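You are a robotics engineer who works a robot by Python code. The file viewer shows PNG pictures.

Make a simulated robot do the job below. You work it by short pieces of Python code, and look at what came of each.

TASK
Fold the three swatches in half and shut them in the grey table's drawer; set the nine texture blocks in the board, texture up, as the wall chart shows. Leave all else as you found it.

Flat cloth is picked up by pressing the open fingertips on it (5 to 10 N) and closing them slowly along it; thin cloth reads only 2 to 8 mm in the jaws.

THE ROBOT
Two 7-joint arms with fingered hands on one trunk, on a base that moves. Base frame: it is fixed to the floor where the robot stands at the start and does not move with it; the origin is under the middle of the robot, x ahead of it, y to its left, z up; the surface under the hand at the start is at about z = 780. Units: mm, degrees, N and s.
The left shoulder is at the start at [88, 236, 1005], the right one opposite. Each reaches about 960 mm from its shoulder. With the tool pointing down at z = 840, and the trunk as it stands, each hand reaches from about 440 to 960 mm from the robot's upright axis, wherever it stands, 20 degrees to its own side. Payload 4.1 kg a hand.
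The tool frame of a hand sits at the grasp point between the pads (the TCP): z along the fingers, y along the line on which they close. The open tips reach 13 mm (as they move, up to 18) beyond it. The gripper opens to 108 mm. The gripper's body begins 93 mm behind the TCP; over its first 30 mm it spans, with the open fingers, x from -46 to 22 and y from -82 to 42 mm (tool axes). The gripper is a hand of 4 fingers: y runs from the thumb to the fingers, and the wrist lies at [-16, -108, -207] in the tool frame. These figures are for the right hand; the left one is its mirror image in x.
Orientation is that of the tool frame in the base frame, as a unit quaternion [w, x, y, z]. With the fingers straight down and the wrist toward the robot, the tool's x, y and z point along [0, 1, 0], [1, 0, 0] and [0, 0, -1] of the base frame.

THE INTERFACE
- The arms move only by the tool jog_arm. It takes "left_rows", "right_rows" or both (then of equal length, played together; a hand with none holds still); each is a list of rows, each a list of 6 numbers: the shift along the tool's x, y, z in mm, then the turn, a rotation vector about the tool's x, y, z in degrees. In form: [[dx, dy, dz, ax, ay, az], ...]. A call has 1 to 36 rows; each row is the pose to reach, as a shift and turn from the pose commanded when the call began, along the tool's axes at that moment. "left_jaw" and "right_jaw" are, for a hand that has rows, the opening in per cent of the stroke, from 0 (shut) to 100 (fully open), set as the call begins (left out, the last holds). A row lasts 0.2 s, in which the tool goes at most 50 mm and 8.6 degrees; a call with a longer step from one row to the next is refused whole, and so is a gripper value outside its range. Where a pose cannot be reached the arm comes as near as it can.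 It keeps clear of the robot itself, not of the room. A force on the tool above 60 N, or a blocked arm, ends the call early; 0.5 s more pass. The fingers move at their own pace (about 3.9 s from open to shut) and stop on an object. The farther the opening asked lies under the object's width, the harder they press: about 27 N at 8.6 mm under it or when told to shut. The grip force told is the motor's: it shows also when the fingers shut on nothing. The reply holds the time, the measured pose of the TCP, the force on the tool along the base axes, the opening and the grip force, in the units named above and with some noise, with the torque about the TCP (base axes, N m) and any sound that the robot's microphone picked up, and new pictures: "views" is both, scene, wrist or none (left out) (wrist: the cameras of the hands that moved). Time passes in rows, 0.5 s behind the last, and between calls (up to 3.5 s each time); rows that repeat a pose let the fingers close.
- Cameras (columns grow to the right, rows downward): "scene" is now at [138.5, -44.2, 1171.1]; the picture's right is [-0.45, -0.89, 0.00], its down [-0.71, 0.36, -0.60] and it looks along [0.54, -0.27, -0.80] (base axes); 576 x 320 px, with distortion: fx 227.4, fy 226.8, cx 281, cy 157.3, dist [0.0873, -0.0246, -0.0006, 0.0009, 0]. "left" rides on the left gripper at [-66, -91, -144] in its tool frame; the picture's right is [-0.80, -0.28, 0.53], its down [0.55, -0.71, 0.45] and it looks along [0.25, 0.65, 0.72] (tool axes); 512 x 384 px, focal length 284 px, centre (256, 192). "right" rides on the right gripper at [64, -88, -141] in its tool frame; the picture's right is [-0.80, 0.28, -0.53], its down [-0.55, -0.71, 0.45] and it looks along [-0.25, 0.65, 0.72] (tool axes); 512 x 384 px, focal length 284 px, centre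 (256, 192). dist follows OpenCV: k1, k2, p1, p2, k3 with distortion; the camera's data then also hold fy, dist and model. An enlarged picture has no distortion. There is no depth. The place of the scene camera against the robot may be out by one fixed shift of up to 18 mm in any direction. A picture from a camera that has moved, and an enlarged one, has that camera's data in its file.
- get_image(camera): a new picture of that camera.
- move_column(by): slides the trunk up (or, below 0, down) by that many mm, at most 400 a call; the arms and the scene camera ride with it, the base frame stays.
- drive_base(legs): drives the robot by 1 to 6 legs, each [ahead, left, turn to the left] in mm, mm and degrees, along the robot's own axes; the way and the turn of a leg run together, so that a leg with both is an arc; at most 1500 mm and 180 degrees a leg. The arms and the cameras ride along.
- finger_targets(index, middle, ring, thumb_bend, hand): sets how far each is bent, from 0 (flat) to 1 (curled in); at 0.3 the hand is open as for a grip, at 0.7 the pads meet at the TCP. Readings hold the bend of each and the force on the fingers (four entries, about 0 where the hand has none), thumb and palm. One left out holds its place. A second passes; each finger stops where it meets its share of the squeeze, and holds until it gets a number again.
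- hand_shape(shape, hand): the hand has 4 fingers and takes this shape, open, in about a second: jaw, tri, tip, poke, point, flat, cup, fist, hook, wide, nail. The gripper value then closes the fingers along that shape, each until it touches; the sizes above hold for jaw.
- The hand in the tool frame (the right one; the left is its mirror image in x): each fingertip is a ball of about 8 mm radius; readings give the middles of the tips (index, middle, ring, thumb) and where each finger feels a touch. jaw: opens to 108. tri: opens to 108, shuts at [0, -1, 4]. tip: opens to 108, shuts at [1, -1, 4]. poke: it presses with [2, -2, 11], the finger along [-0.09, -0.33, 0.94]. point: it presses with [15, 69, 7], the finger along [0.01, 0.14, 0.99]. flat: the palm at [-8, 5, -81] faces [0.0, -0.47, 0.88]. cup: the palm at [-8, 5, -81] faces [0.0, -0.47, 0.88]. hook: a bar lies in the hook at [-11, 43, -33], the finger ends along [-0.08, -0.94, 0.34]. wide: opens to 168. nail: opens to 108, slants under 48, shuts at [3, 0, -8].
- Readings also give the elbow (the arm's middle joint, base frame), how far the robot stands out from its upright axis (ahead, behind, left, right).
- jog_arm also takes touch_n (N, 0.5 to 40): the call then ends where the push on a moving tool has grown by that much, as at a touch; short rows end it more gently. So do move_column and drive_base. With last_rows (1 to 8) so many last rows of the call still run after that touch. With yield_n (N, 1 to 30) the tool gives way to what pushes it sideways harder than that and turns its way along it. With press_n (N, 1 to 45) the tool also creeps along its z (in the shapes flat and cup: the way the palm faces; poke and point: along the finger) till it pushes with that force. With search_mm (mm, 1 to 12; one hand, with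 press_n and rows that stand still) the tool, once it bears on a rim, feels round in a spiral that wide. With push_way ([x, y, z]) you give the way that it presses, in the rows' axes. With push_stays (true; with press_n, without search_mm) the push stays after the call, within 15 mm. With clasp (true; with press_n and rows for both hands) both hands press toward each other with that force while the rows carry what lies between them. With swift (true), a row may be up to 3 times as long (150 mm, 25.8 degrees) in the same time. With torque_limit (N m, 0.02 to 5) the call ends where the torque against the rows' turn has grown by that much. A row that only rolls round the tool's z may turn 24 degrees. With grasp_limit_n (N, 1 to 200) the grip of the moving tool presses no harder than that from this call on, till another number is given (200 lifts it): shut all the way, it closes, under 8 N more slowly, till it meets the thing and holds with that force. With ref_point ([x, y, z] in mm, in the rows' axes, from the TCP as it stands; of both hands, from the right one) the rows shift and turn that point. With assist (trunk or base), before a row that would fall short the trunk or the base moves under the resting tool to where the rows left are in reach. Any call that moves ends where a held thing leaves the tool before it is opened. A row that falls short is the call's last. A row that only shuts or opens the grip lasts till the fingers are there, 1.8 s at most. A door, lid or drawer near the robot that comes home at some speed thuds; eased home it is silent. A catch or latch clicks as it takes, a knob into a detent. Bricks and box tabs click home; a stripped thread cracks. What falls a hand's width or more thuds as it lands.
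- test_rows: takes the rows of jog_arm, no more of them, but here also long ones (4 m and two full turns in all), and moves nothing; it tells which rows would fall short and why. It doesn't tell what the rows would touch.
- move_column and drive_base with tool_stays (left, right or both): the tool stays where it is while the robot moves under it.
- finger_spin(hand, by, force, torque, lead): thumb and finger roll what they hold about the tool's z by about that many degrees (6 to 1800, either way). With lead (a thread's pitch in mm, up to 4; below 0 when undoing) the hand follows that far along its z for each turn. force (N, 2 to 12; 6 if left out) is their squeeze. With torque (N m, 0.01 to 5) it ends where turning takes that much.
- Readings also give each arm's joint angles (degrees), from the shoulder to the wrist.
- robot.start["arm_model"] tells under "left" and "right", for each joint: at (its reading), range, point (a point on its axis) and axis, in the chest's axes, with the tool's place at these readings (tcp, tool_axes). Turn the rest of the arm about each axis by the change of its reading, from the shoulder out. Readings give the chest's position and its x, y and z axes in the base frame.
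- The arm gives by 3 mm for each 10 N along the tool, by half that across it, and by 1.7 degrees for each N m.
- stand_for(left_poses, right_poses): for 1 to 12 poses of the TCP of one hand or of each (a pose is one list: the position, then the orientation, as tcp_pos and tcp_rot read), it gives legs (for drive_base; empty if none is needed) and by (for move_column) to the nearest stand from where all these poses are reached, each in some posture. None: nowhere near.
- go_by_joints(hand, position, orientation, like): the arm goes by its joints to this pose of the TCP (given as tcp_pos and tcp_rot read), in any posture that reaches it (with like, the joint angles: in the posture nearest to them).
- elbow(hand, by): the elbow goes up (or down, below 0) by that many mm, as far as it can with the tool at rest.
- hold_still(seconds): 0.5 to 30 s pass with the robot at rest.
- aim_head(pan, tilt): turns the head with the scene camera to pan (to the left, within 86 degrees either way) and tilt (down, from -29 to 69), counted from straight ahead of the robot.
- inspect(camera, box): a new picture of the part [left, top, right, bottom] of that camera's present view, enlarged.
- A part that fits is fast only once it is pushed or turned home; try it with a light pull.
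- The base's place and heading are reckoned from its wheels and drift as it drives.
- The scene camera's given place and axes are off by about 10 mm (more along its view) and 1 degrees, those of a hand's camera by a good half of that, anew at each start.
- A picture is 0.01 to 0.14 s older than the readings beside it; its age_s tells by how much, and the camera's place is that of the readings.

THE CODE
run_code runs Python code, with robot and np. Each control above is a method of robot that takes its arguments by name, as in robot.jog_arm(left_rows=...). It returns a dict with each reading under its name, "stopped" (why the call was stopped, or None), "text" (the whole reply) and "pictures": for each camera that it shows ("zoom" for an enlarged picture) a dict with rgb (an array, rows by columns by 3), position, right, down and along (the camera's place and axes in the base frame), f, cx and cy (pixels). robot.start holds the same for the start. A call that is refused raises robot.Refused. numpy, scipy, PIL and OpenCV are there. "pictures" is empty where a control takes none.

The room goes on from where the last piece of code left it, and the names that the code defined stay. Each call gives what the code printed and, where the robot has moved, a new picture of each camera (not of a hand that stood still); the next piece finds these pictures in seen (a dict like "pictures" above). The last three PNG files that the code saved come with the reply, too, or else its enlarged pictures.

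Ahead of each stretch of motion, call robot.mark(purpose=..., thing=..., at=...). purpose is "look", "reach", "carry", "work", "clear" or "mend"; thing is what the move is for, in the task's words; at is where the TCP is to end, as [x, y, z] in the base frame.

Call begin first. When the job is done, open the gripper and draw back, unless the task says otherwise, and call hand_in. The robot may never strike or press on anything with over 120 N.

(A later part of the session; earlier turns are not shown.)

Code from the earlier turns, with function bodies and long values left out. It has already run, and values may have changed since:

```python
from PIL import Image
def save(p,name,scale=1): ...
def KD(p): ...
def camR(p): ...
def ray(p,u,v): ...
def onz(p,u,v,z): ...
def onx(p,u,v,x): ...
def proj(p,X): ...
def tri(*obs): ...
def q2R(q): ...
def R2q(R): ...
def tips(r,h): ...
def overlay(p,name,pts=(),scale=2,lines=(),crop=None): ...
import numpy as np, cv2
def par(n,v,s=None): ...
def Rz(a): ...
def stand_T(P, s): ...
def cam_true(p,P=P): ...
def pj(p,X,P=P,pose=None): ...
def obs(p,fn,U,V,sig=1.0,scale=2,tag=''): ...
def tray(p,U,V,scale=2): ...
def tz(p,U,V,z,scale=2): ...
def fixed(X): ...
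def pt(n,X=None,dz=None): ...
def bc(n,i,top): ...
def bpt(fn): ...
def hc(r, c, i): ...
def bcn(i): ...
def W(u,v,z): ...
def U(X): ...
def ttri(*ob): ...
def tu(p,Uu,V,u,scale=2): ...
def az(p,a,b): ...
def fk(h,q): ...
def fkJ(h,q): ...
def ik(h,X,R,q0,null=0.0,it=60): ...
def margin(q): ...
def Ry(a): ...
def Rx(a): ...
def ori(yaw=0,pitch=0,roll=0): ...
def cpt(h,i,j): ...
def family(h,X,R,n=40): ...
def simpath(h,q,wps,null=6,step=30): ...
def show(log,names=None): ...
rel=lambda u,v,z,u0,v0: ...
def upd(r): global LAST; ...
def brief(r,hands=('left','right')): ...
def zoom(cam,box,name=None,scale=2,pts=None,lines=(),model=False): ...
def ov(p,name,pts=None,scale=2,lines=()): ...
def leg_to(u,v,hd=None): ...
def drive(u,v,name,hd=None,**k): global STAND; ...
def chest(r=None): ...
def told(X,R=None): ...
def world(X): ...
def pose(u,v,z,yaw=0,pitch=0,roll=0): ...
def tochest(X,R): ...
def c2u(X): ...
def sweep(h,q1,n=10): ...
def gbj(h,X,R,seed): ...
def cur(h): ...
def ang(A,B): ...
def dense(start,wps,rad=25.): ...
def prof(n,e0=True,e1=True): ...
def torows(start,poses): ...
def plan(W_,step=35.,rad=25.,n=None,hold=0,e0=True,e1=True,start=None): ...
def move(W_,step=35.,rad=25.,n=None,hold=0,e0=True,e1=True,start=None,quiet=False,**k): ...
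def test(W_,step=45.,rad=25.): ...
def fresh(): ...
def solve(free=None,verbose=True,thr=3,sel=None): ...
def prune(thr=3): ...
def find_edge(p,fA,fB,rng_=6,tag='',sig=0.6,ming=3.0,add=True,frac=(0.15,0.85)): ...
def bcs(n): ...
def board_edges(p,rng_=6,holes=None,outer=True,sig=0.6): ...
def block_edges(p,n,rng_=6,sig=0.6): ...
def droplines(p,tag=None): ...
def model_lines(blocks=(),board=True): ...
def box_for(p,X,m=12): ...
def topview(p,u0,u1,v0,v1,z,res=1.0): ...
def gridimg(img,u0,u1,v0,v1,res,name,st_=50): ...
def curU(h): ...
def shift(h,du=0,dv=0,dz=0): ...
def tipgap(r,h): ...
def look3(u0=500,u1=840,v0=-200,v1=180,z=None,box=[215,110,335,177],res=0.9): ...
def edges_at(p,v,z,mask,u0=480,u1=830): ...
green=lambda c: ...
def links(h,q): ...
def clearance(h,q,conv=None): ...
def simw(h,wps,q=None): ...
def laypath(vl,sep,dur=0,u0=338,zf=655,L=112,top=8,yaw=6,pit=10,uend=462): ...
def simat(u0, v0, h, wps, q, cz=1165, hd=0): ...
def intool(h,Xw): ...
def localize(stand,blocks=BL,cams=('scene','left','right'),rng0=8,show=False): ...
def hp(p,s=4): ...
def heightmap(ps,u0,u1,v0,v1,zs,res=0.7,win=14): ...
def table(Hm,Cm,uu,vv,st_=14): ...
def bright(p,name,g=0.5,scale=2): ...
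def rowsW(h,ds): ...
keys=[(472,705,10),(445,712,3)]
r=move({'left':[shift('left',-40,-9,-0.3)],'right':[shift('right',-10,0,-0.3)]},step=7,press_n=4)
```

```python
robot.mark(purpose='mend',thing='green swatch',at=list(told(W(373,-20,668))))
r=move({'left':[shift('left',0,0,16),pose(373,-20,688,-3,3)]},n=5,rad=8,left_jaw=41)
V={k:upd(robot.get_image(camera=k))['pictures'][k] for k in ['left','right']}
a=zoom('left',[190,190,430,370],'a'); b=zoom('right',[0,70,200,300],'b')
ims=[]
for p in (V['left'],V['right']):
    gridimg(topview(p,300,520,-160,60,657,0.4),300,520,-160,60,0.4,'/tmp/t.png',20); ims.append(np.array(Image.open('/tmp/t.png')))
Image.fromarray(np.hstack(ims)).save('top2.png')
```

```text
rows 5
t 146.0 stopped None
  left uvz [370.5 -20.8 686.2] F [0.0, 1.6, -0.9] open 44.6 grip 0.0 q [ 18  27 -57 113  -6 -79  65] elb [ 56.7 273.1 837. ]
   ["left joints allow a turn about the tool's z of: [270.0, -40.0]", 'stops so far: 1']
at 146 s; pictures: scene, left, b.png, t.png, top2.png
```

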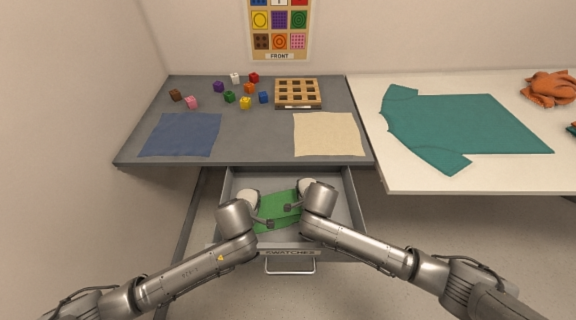

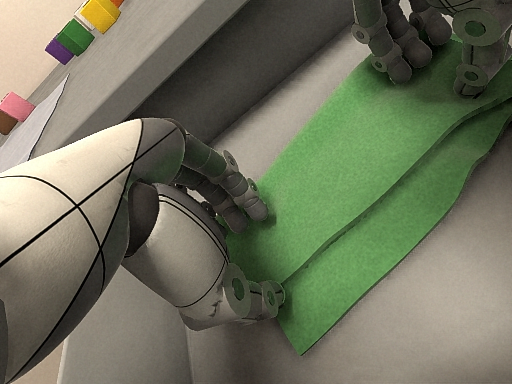

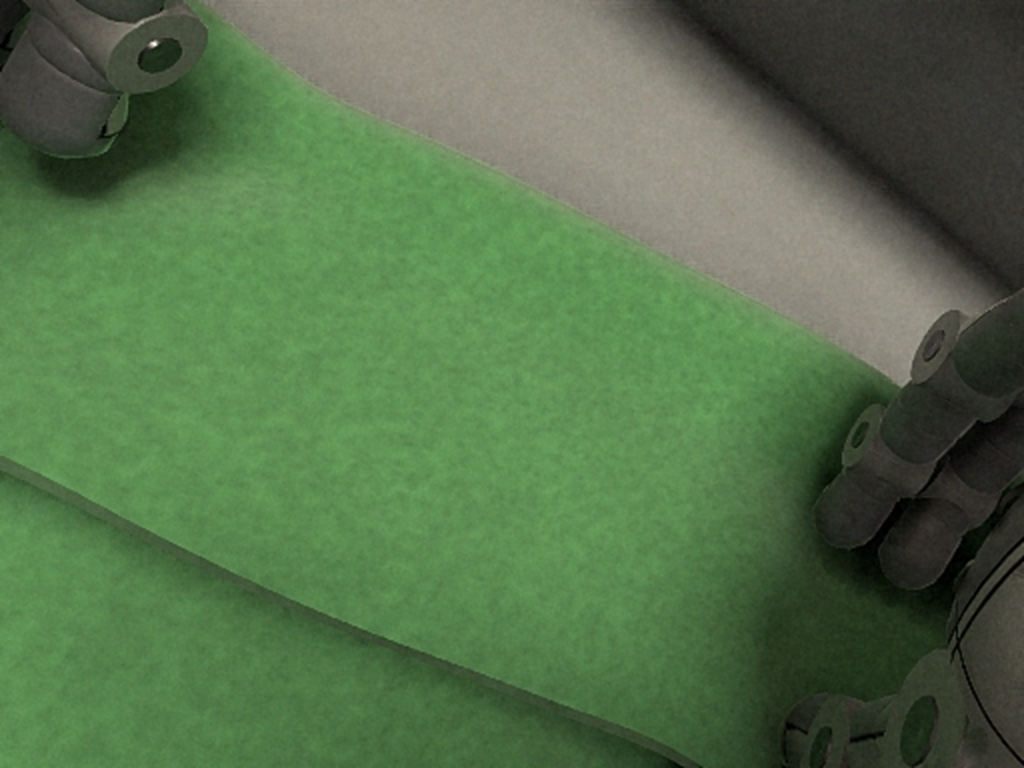

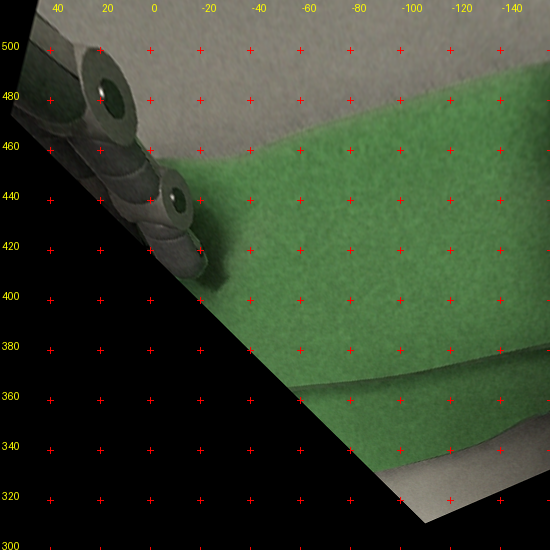

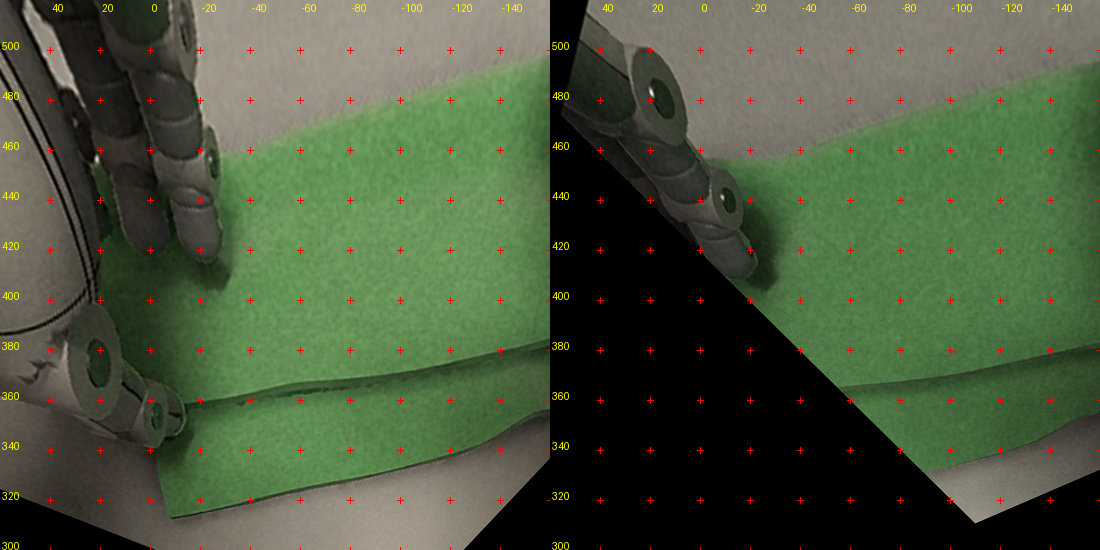

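```python
r=move({'left':[pose(371,-24,669,3,3)]},n=4)
r=upd(robot.jog_arm(left_rows=[[0,0,1.5,0,0,0]]*4,press_n=3)); brief(r,['left'])
print(r['left_finger forces'],U(world(tips(r,'left'))))
a=zoom('left',[200,190,360,340],'a')
```

```text
rows 4
t 147.1 stopped None
  left uvz [369.8 -25.1 668.9] F [-1.2, 1.4, 1.9] open 44.6 grip 0.1 q [ 17  24 -57 109 -10 -81  69] elb [ 48.2 251.9 825. ]
   ["left joints allow a turn about the tool's z of: [100.0, -40.0]", 'stops so far: 1']
t 148.4 stopped None
  left uvz [369.5 -25.1 667.8] F [-1.1, 2.2, 1.9] open 45.1 grip 0.0 q [ 17  24 -57 109 -11 -81  69] elb [ 47.3 251.8 825. ]
   ["left joints allow a turn about the tool's z of: [100.0, -40.0]", 'stops so far: 1']
[0.0, 0.1, 0.0, 0.0, 0.0, 0.0] [[402.1 -30.8 665.2]
 [400.3 -11.3 665.3]
 [399.8   4.8 669.4]
 [339.7 -22.6 663.5]]
at 148 s; pictures: scene, left, a.png
```

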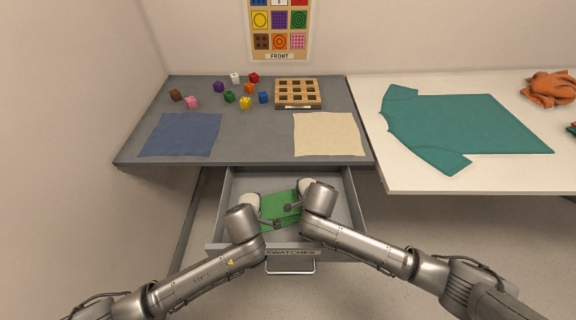

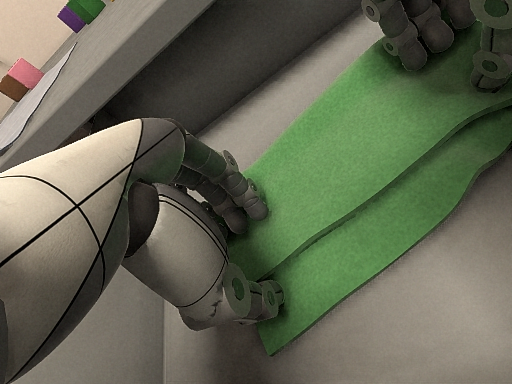

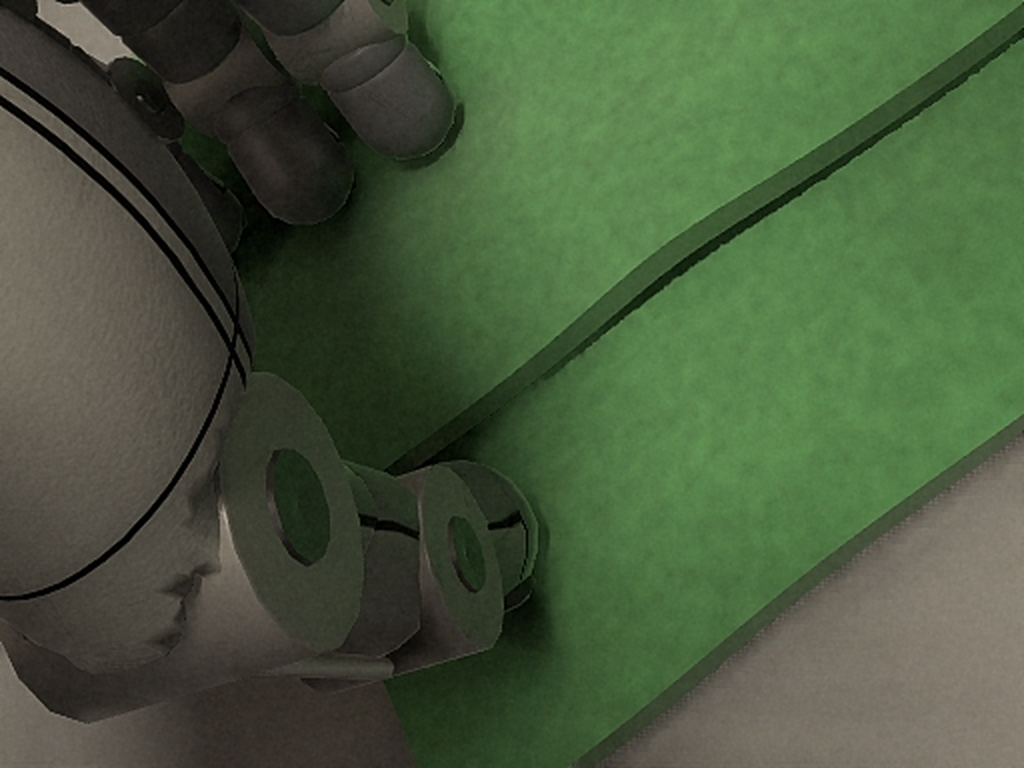

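```python
ds=[(20*min(k/7,1),1.0*min(k/7,1),-0.6-0.6*min(k/7,1)) for k in range(1,11)]
r=upd(robot.jog_arm(left_rows=rowsW('left',ds),left_jaw=0)); brief(r,['left']); print(r['left_fingertips'],tipgap(r,'left'))
a=zoom('left',[200,170,400,370],'a'); b=zoom('right',[0,60,160,260],'b')
```

```text
t 150.9 stopped None
  left uvz [389.6 -25.6 668.8] F [-0.6, -0.4, 6.2] open 0.0 grip 27.3 q [ 18  23 -56 106  -9 -79  68] elb [ 60.  246.2 828. ]
   ["left joints allow a turn about the tool's z of: [90.0, -30.0]", 'stops so far: 1']
[[-7.9, 2.7, 4.7], [9.6, 6.5, 3.4], [26.8, 1.1, 1.3], [-0.3, -13.8, 4.5]] [18.2 22.6]
at 151 s; pictures: scene, left, a.png, b.png
```

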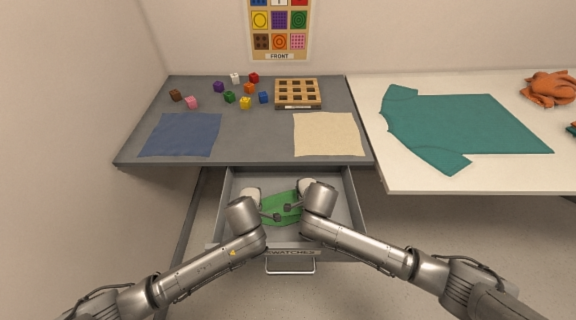

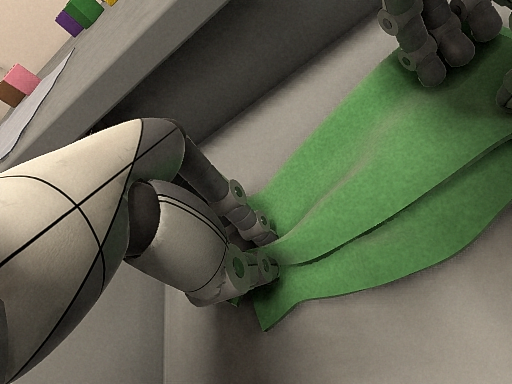

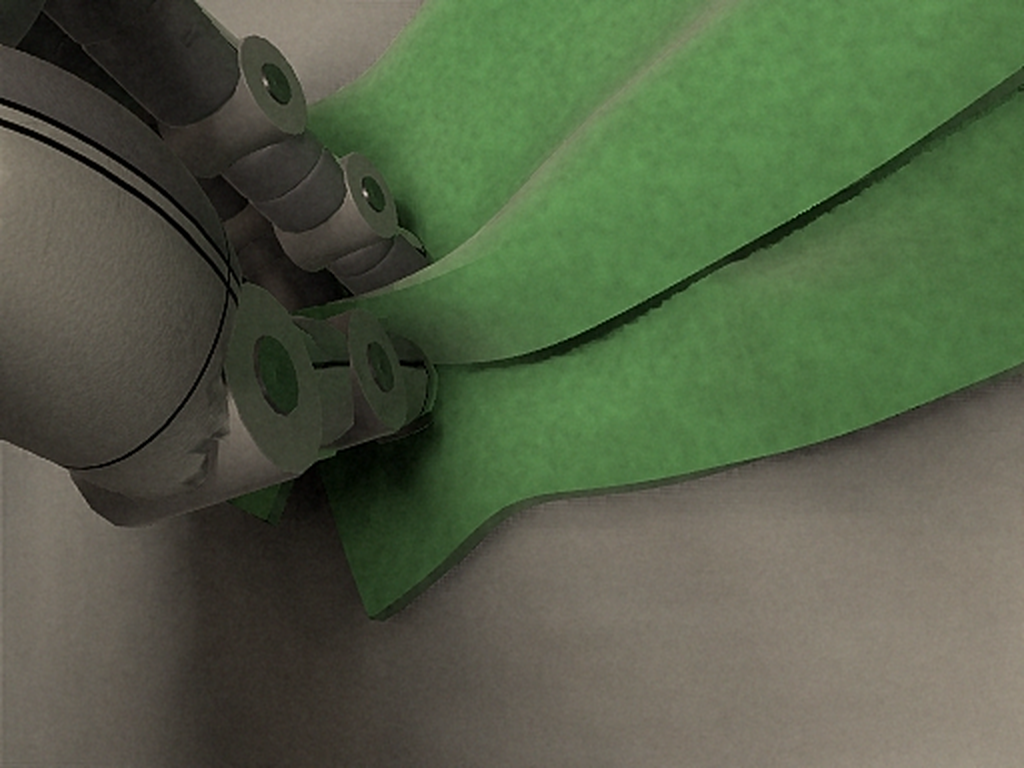

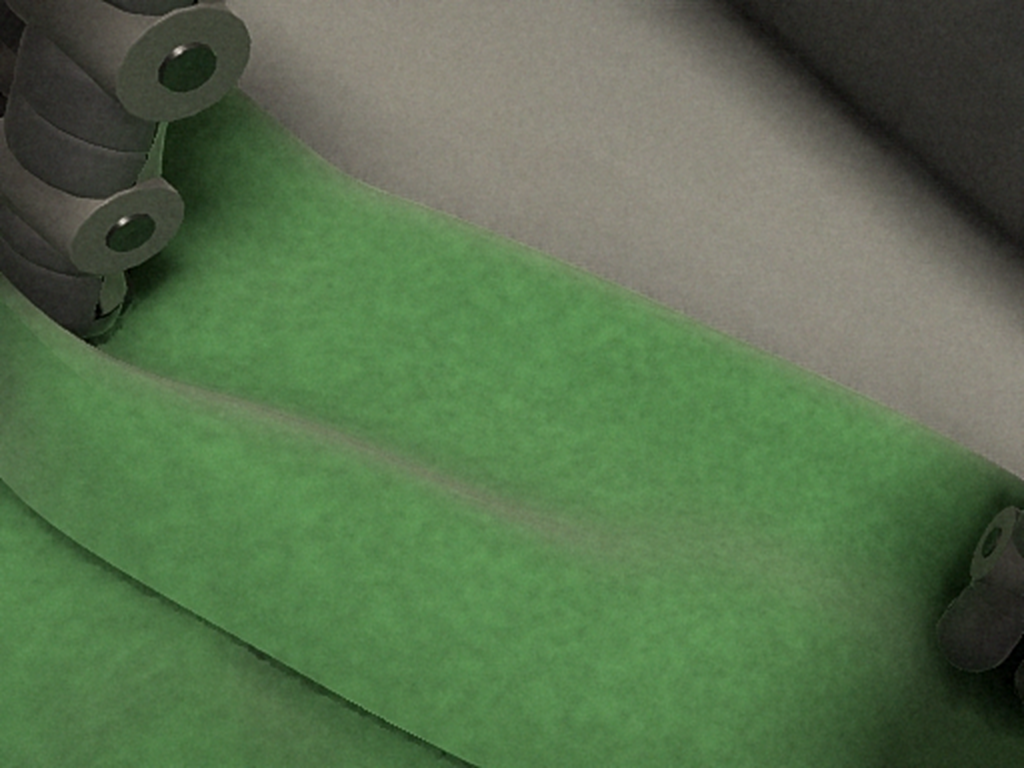

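```python
r=move({'left':[shift('left',8,0,35)]},step=9); print(tipgap(r,'left'))
a=zoom('left',[200,170,460,365],'a'); b=zoom('right',[0,0,260,384],'b')
```

```text
rows 7
t 152.8 stopped None
  left uvz [397.5 -24.6 701.1] F [0.6, 1.6, -1.9] open 0.0 grip 27.2 q [ 20  23 -54 110  -6 -84  66] elb [ 73.2 245.9 833. ]
   ["left joints allow a turn about the tool's z of: [310.0, -40.0]", 'stops so far: 1']
[20.  21.7]
at 153 s; pictures: scene, left, a.png, b.png
```

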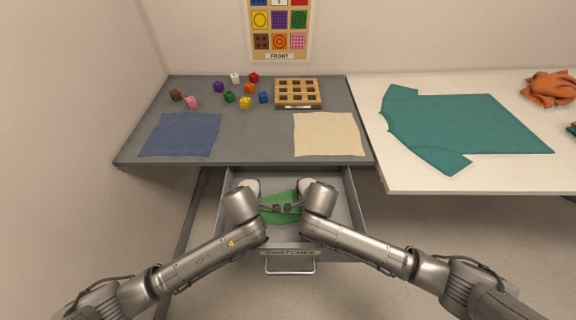

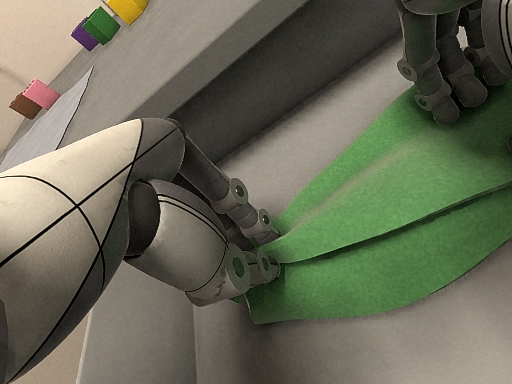

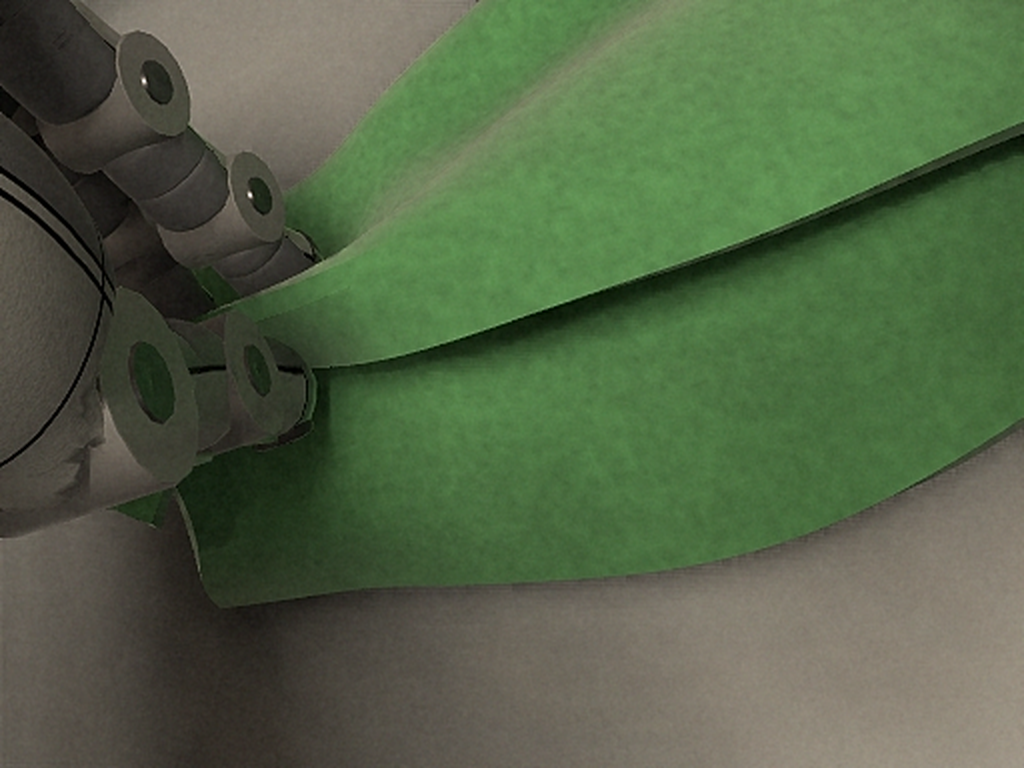

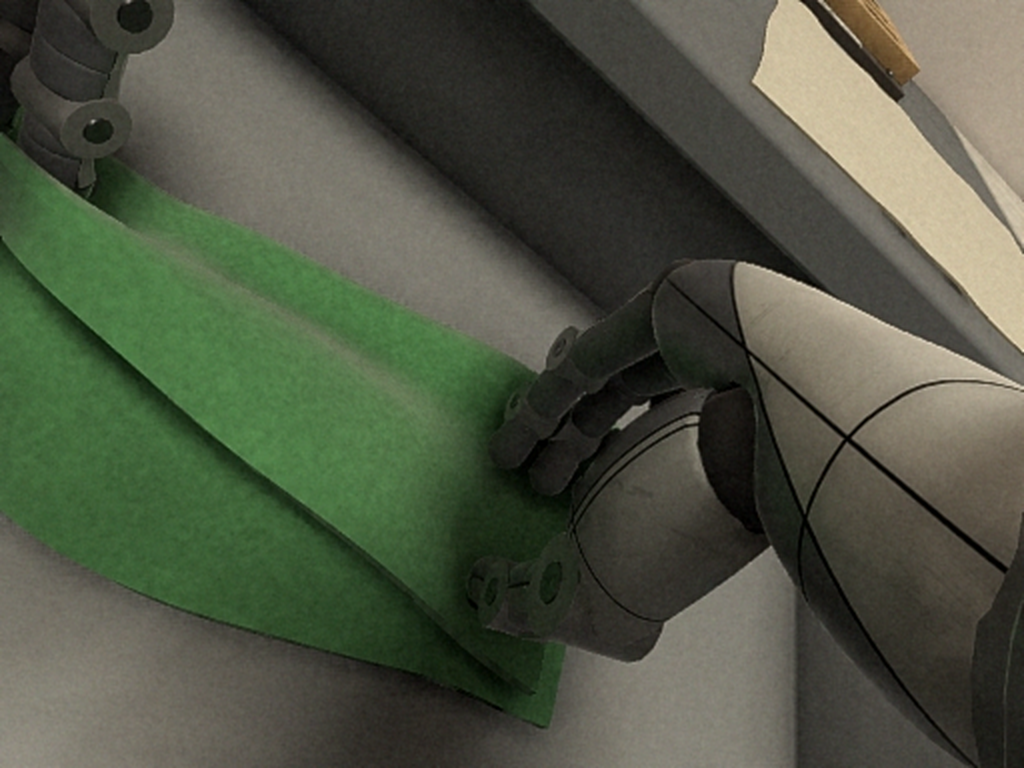

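```python
r=move({'left':[shift('left',-14,2,-8)]},n=3,hold=4,left_jaw=41)
r=move({'left':[pose(385,12,712,-3,3)]},step=12)
def lookL(u0=290,u1=520,v0=-160,v1=70,z=657):
    V={k:upd(robot.get_image(camera=k))['pictures'][k] for k in ['left','right']}; ims=[]
    for p in (V['left'],V['right']):
        gridimg(topview(p,u0,u1,v0,v1,z,0.4),u0,u1,v0,v1,0.4,'/tmp/t.png',20); ims.append(np.array(Image.open('/tmp/t.png')))
    Image.fromarray(np.hstack(ims)).save('top2.png'); return V
V=lookL(); a=zoom('left',[200,170,460,365],'a')
```

```text
rows 7
t 154.4 stopped None
  left uvz [383.6 -22.3 692.9] F [-1.2, -0.7, -0.6] open 45.6 grip 0.1 q [ 19  24 -55 111  -8 -84  67] elb [ 63.4 251.8 830. ]
   ["left joints allow a turn about the tool's z of: [320.0, -40.0]", 'stops so far: 1']
rows 5
t 155.9 stopped None
  left uvz [383.8  11.  712.3] F [0.5, -0.1, 0.4] open 45.6 grip 0.1 q [ 18  31 -53 117  -2 -80  62] elb [ 60.  294.7 848. ]
   ["left joints allow a turn about the tool's z of: [310.0, -60.0]", 'stops so far: 1']
at 156 s; pictures: scene, left, t.png, top2.png, a.png
```

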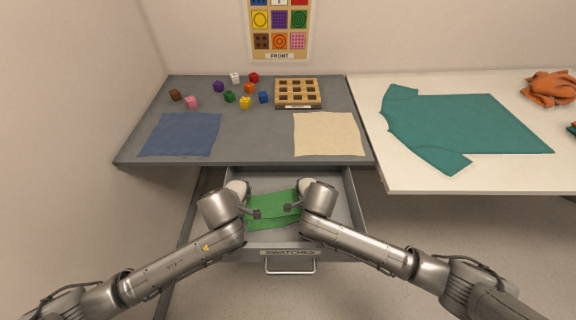

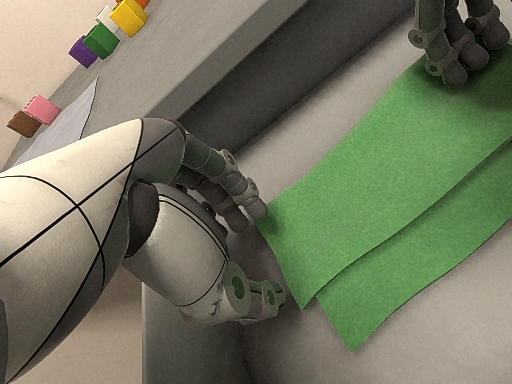

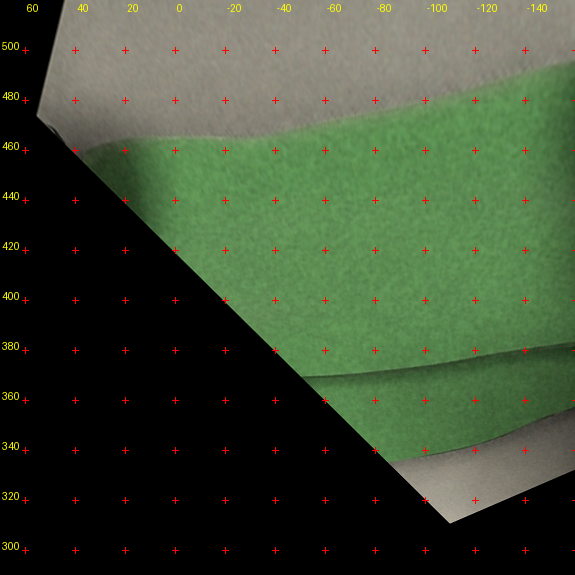

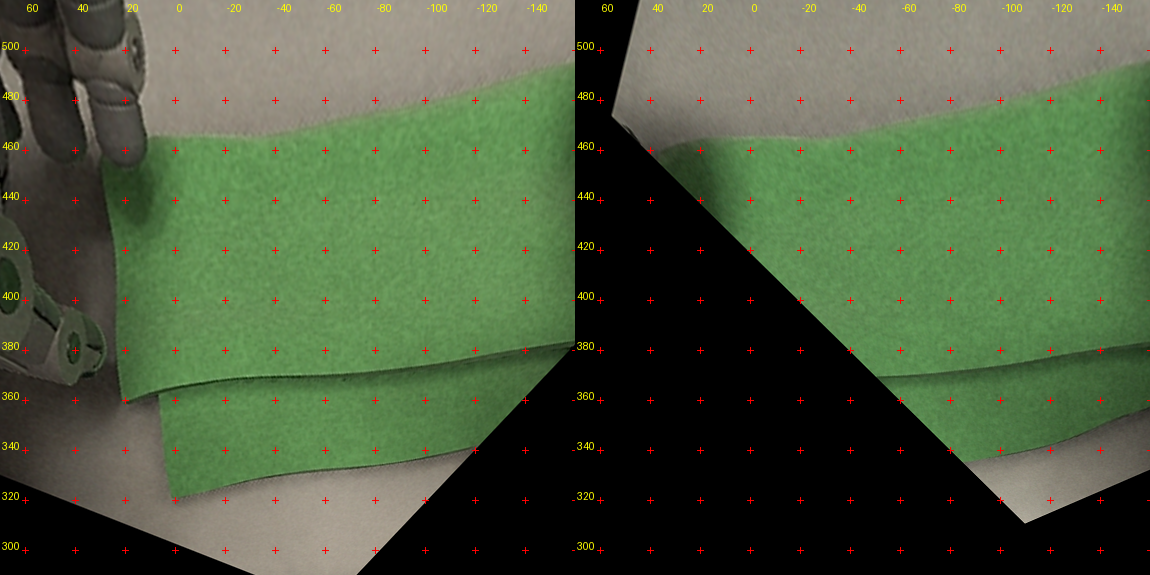

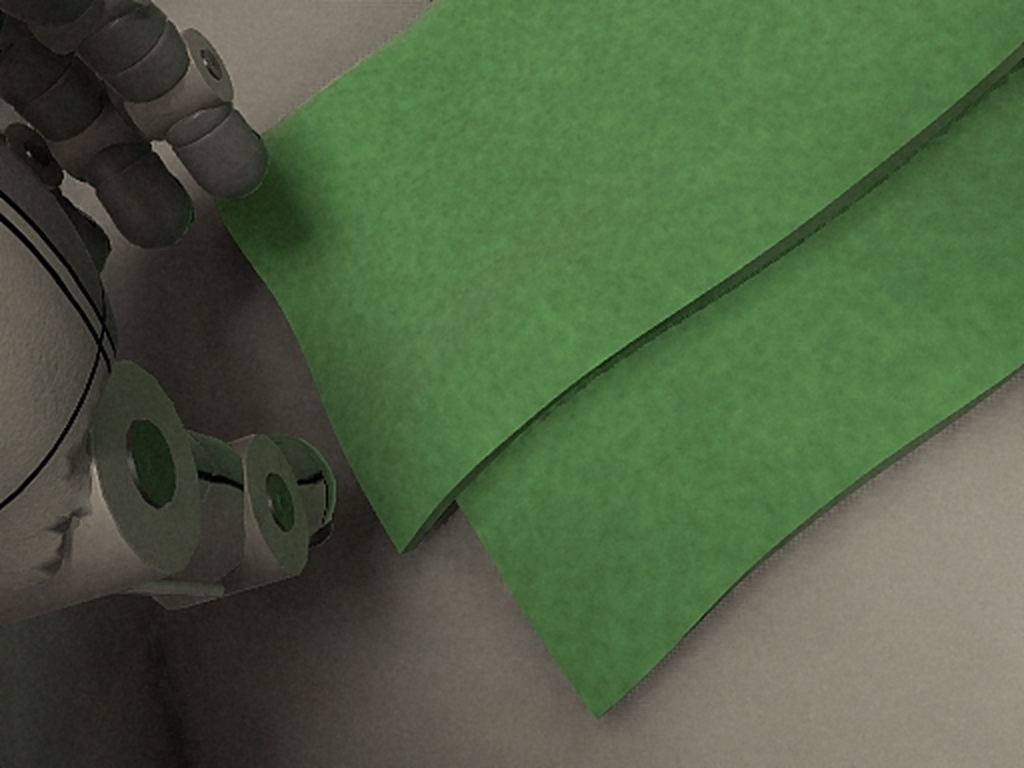

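```python
r=move({'left':[pose(374.5,15,680,-3,7),pose(374.5,15,666,-3,7)]},step=10,rad=6)
print(r['left_finger forces'],U(world(tips(r,'left'))))
a=zoom('left',[200,190,380,370],'a')
```

```text
rows 8
t 158.0 stopped None
  left uvz [371.8  13.9 666.7] F [0.5, 1.6, 2.9] open 45.6 grip 0.1 q [ 14  30 -56 111 -12 -71  66] elb [ 26.7 295.6 837. ]
   ["left joints allow a turn about the tool's z of: [90.0, -60.0]", 'stops so far: 1']
[0.0, 0.1, 0.0, 0.0, 2.1, 0.0] [[403.2   4.5 666.2]
 [405.4  23.5 666.7]
 [405.6  40.8 669.3]
 [344.3  19.8 660. ]]
at 158 s; pictures: scene, left, a.png
```

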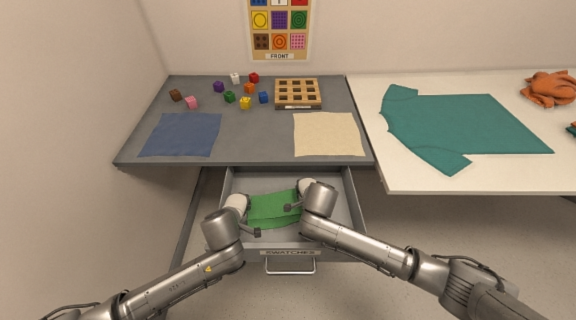

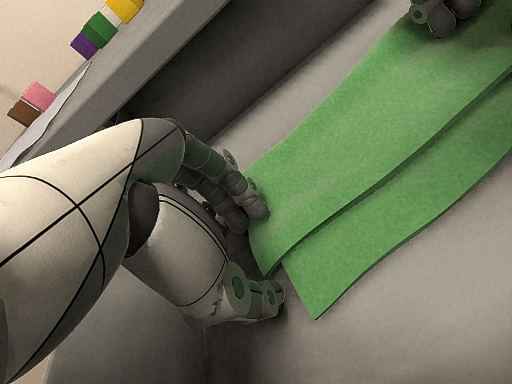

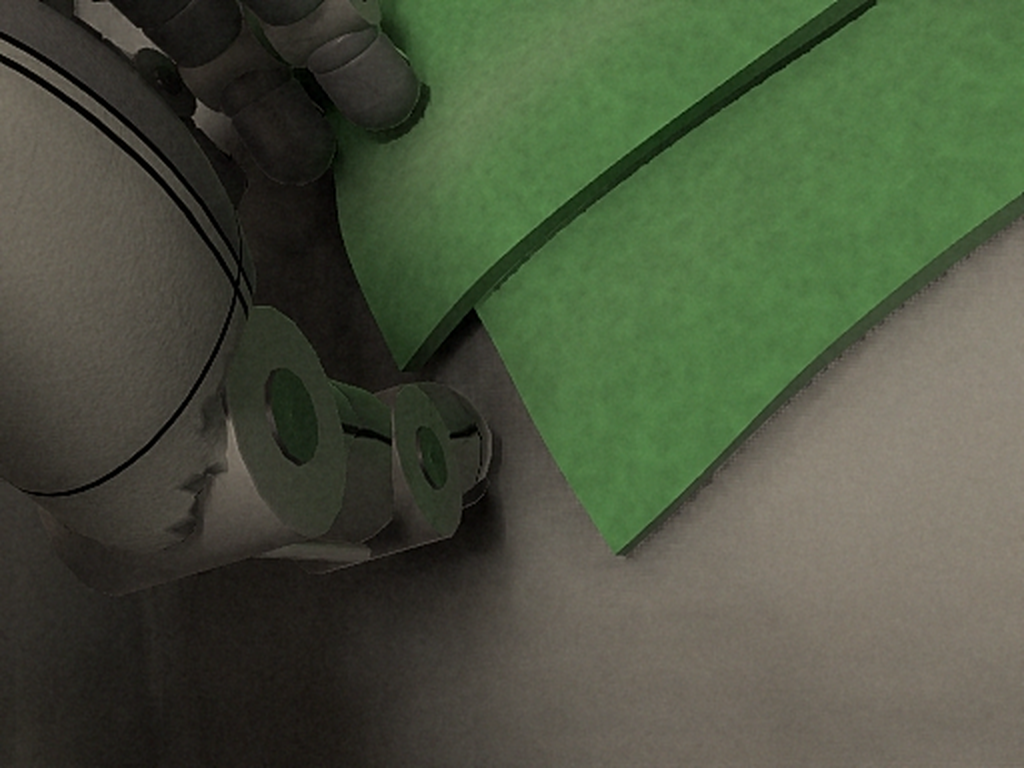

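```python
ds=[(20*min(k/7,1),-2.5*min(k/2,1)-1*min(k/7,1),0.2+0.9*min(k/7,1)) for k in range(1,11)]
r=upd(robot.jog_arm(left_rows=rowsW('left',ds),left_jaw=0)); brief(r,['left']); print(r['left_fingertips'],tipgap(r,'left'))
b=zoom('left',[200,170,400,370],'b')
r=move({'left':[shift('left',8,-2,30)]},step=9); print(tipgap(r,'left'))
a=zoom('left',[200,170,460,365],'a')
```

```text
t 160.5 stopped None
  left uvz [392.1  10.2 668.4] F [-1.8, 1.0, 2.2] open 0.0 grip 27.2 q [ 16  29 -55 109 -10 -70  65] elb [ 40.7 288.2 838. ]
   ["left joints allow a turn about the tool's z of: [90.0, -50.0]", 'stops so far: 1']
[[-9.9, 4.1, 4.4], [9.3, 4.6, 5.5], [27.0, -0.5, 0.3], [0.2, -13.7, 3.9]] [20.5 20.5]
rows 6
t 162.4 stopped None
  left uvz [400.1   8.1 696.6] F [-1.2, 2.6, -0.6] open 0.0 grip 26.6 q [ 18  29 -54 112  -8 -74  63] elb [ 54.  286.9 843. ]
   ["left joints allow a turn about the tool's z of: [90.0, -50.0]", 'stops so far: 1']
[17.9 20. ]
at 162 s; pictures: scene, left, b.png, a.png
```

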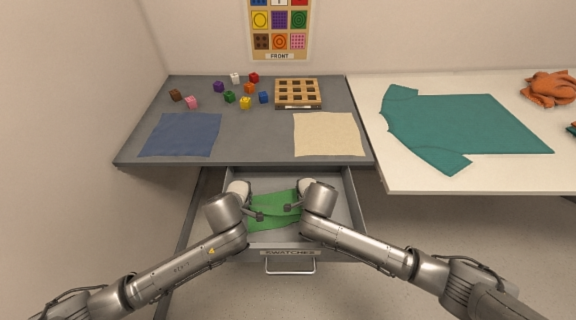

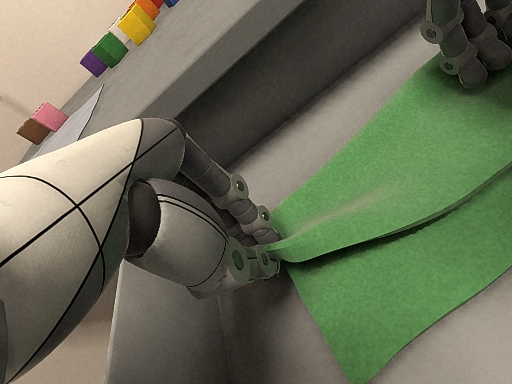

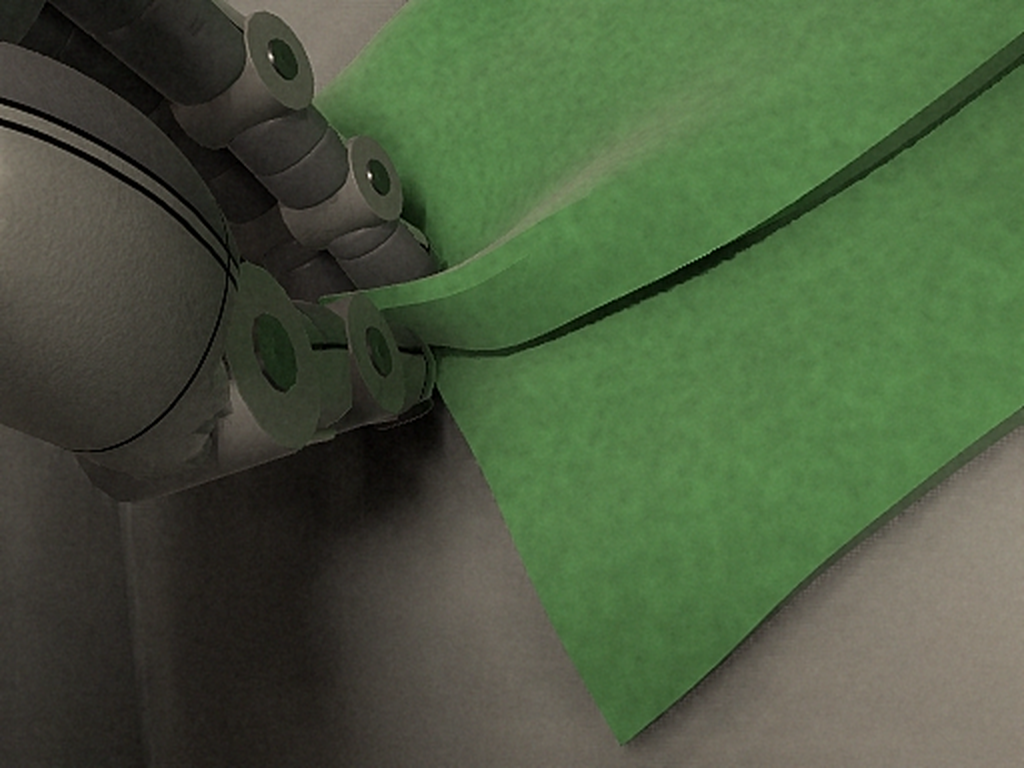

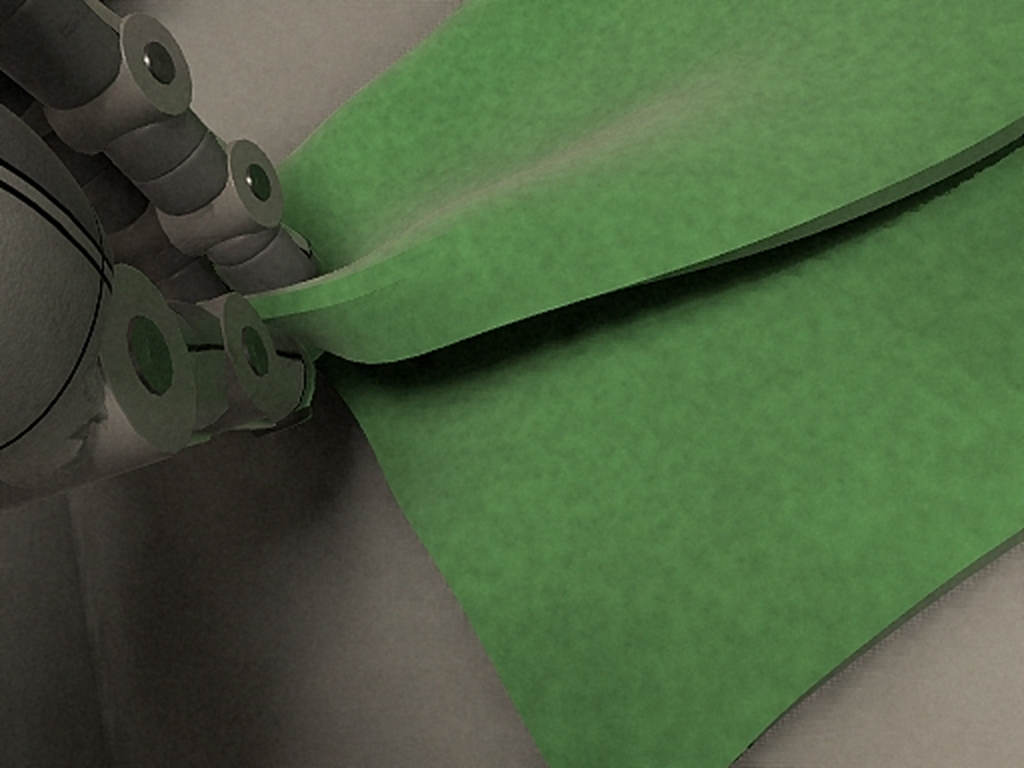

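```python
keys=[(425,-2,735,4),(442,-16,760,2),(412,-17,742,2),(372,-13,708,3),(353,-10,675,4)]
robot.mark(purpose='mend',thing='green swatch',at=list(told(W(353,-10,675))))
r=move({'left':[pose(u,v,z,-3,p) for u,v,z,p in keys]},step=11,rad=8); print(tipgap(r,'left'))
V=lookL(); a=zoom('left',[200,170,460,365],'a')
```

```text
rows 21
t 167.1 stopped None
  left uvz [352.  -11.9 675.5] F [2.2, -0.5, 1.4] open 0.0 grip 27.2 q [ 15  29 -58 114 -10 -77  66] elb [ 33.2 283.3 832. ]
   ["left joints allow a turn about the tool's z of: [90.0, -50.0]", 'stops so far: 1']
[17.9 20. ]
at 167 s; pictures: scene, left, t.png, top2.png, a.png
```

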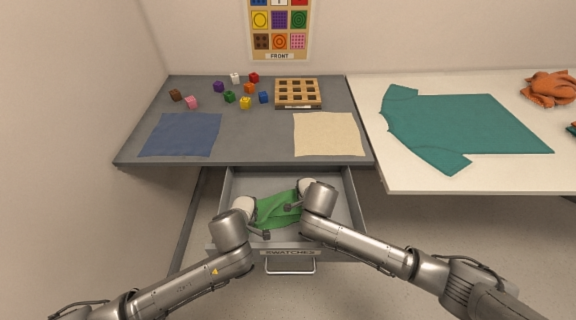

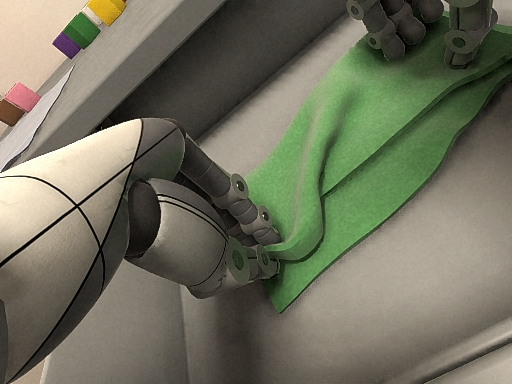

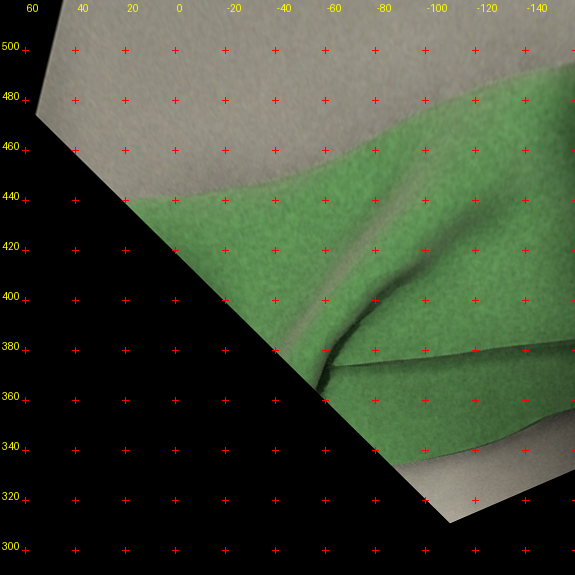

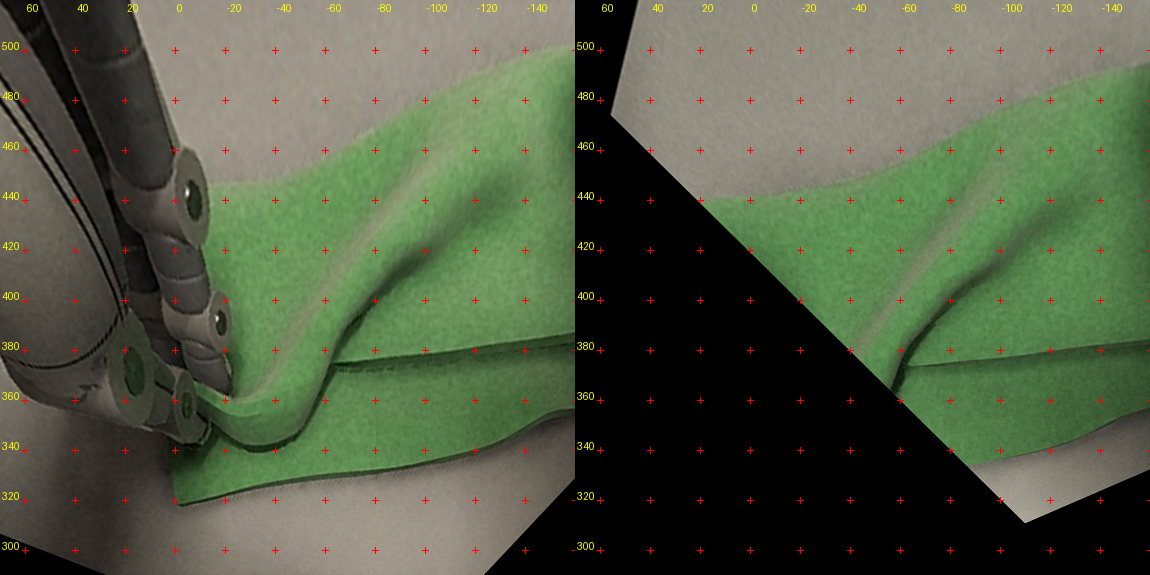

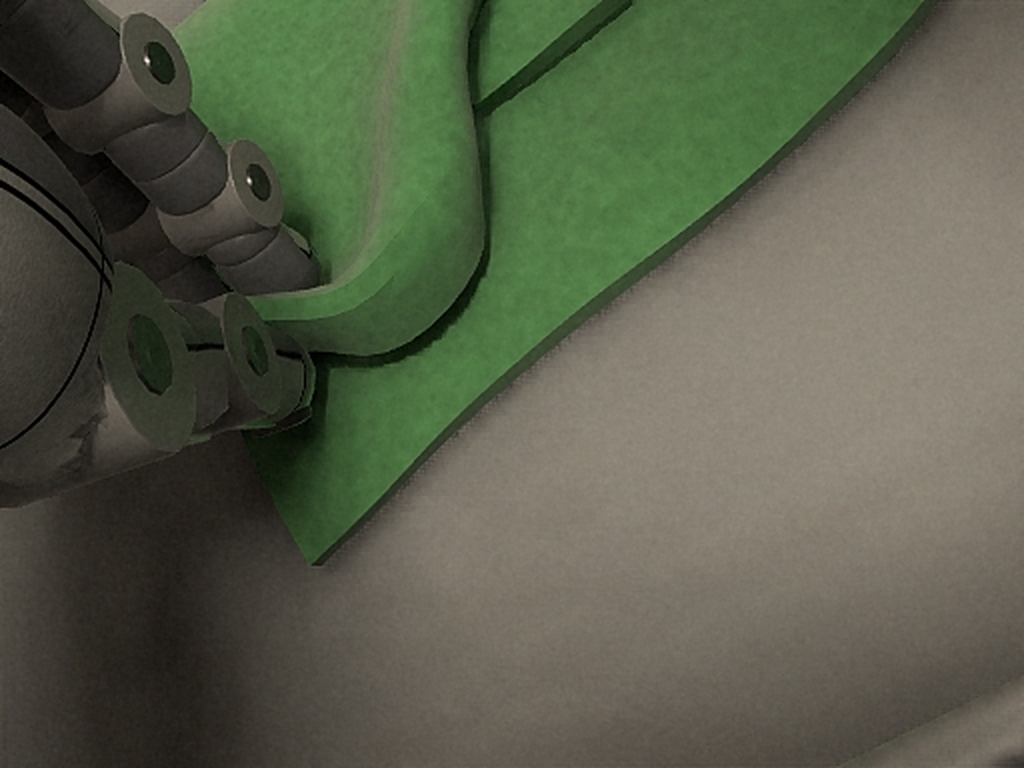

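```python
keys=[(362,2,708,3),(352,8,702,3),(348,6,680,4)]
r=move({'left':[pose(u,v,z,-3,p) for u,v,z,p in keys]},step=9,rad=6); print(tipgap(r,'left'))
V=lookL(); a=zoom('left',[200,120,512,365],'a')
```

```text
rows 11
t 169.8 stopped None
  left uvz [345.9   5.2 679.9] F [-0.4, 0.9, -0.1] open 0.0 grip 26.7 q [ 14  31 -57 116  -9 -77  65] elb [ 26.4 297.5 838. ]
   ["left joints allow a turn about the tool's z of: [90.0, -60.0]", 'stops so far: 1']
[17.9 20. ]
at 170 s; pictures: scene, left, t.png, top2.png, a.png
```

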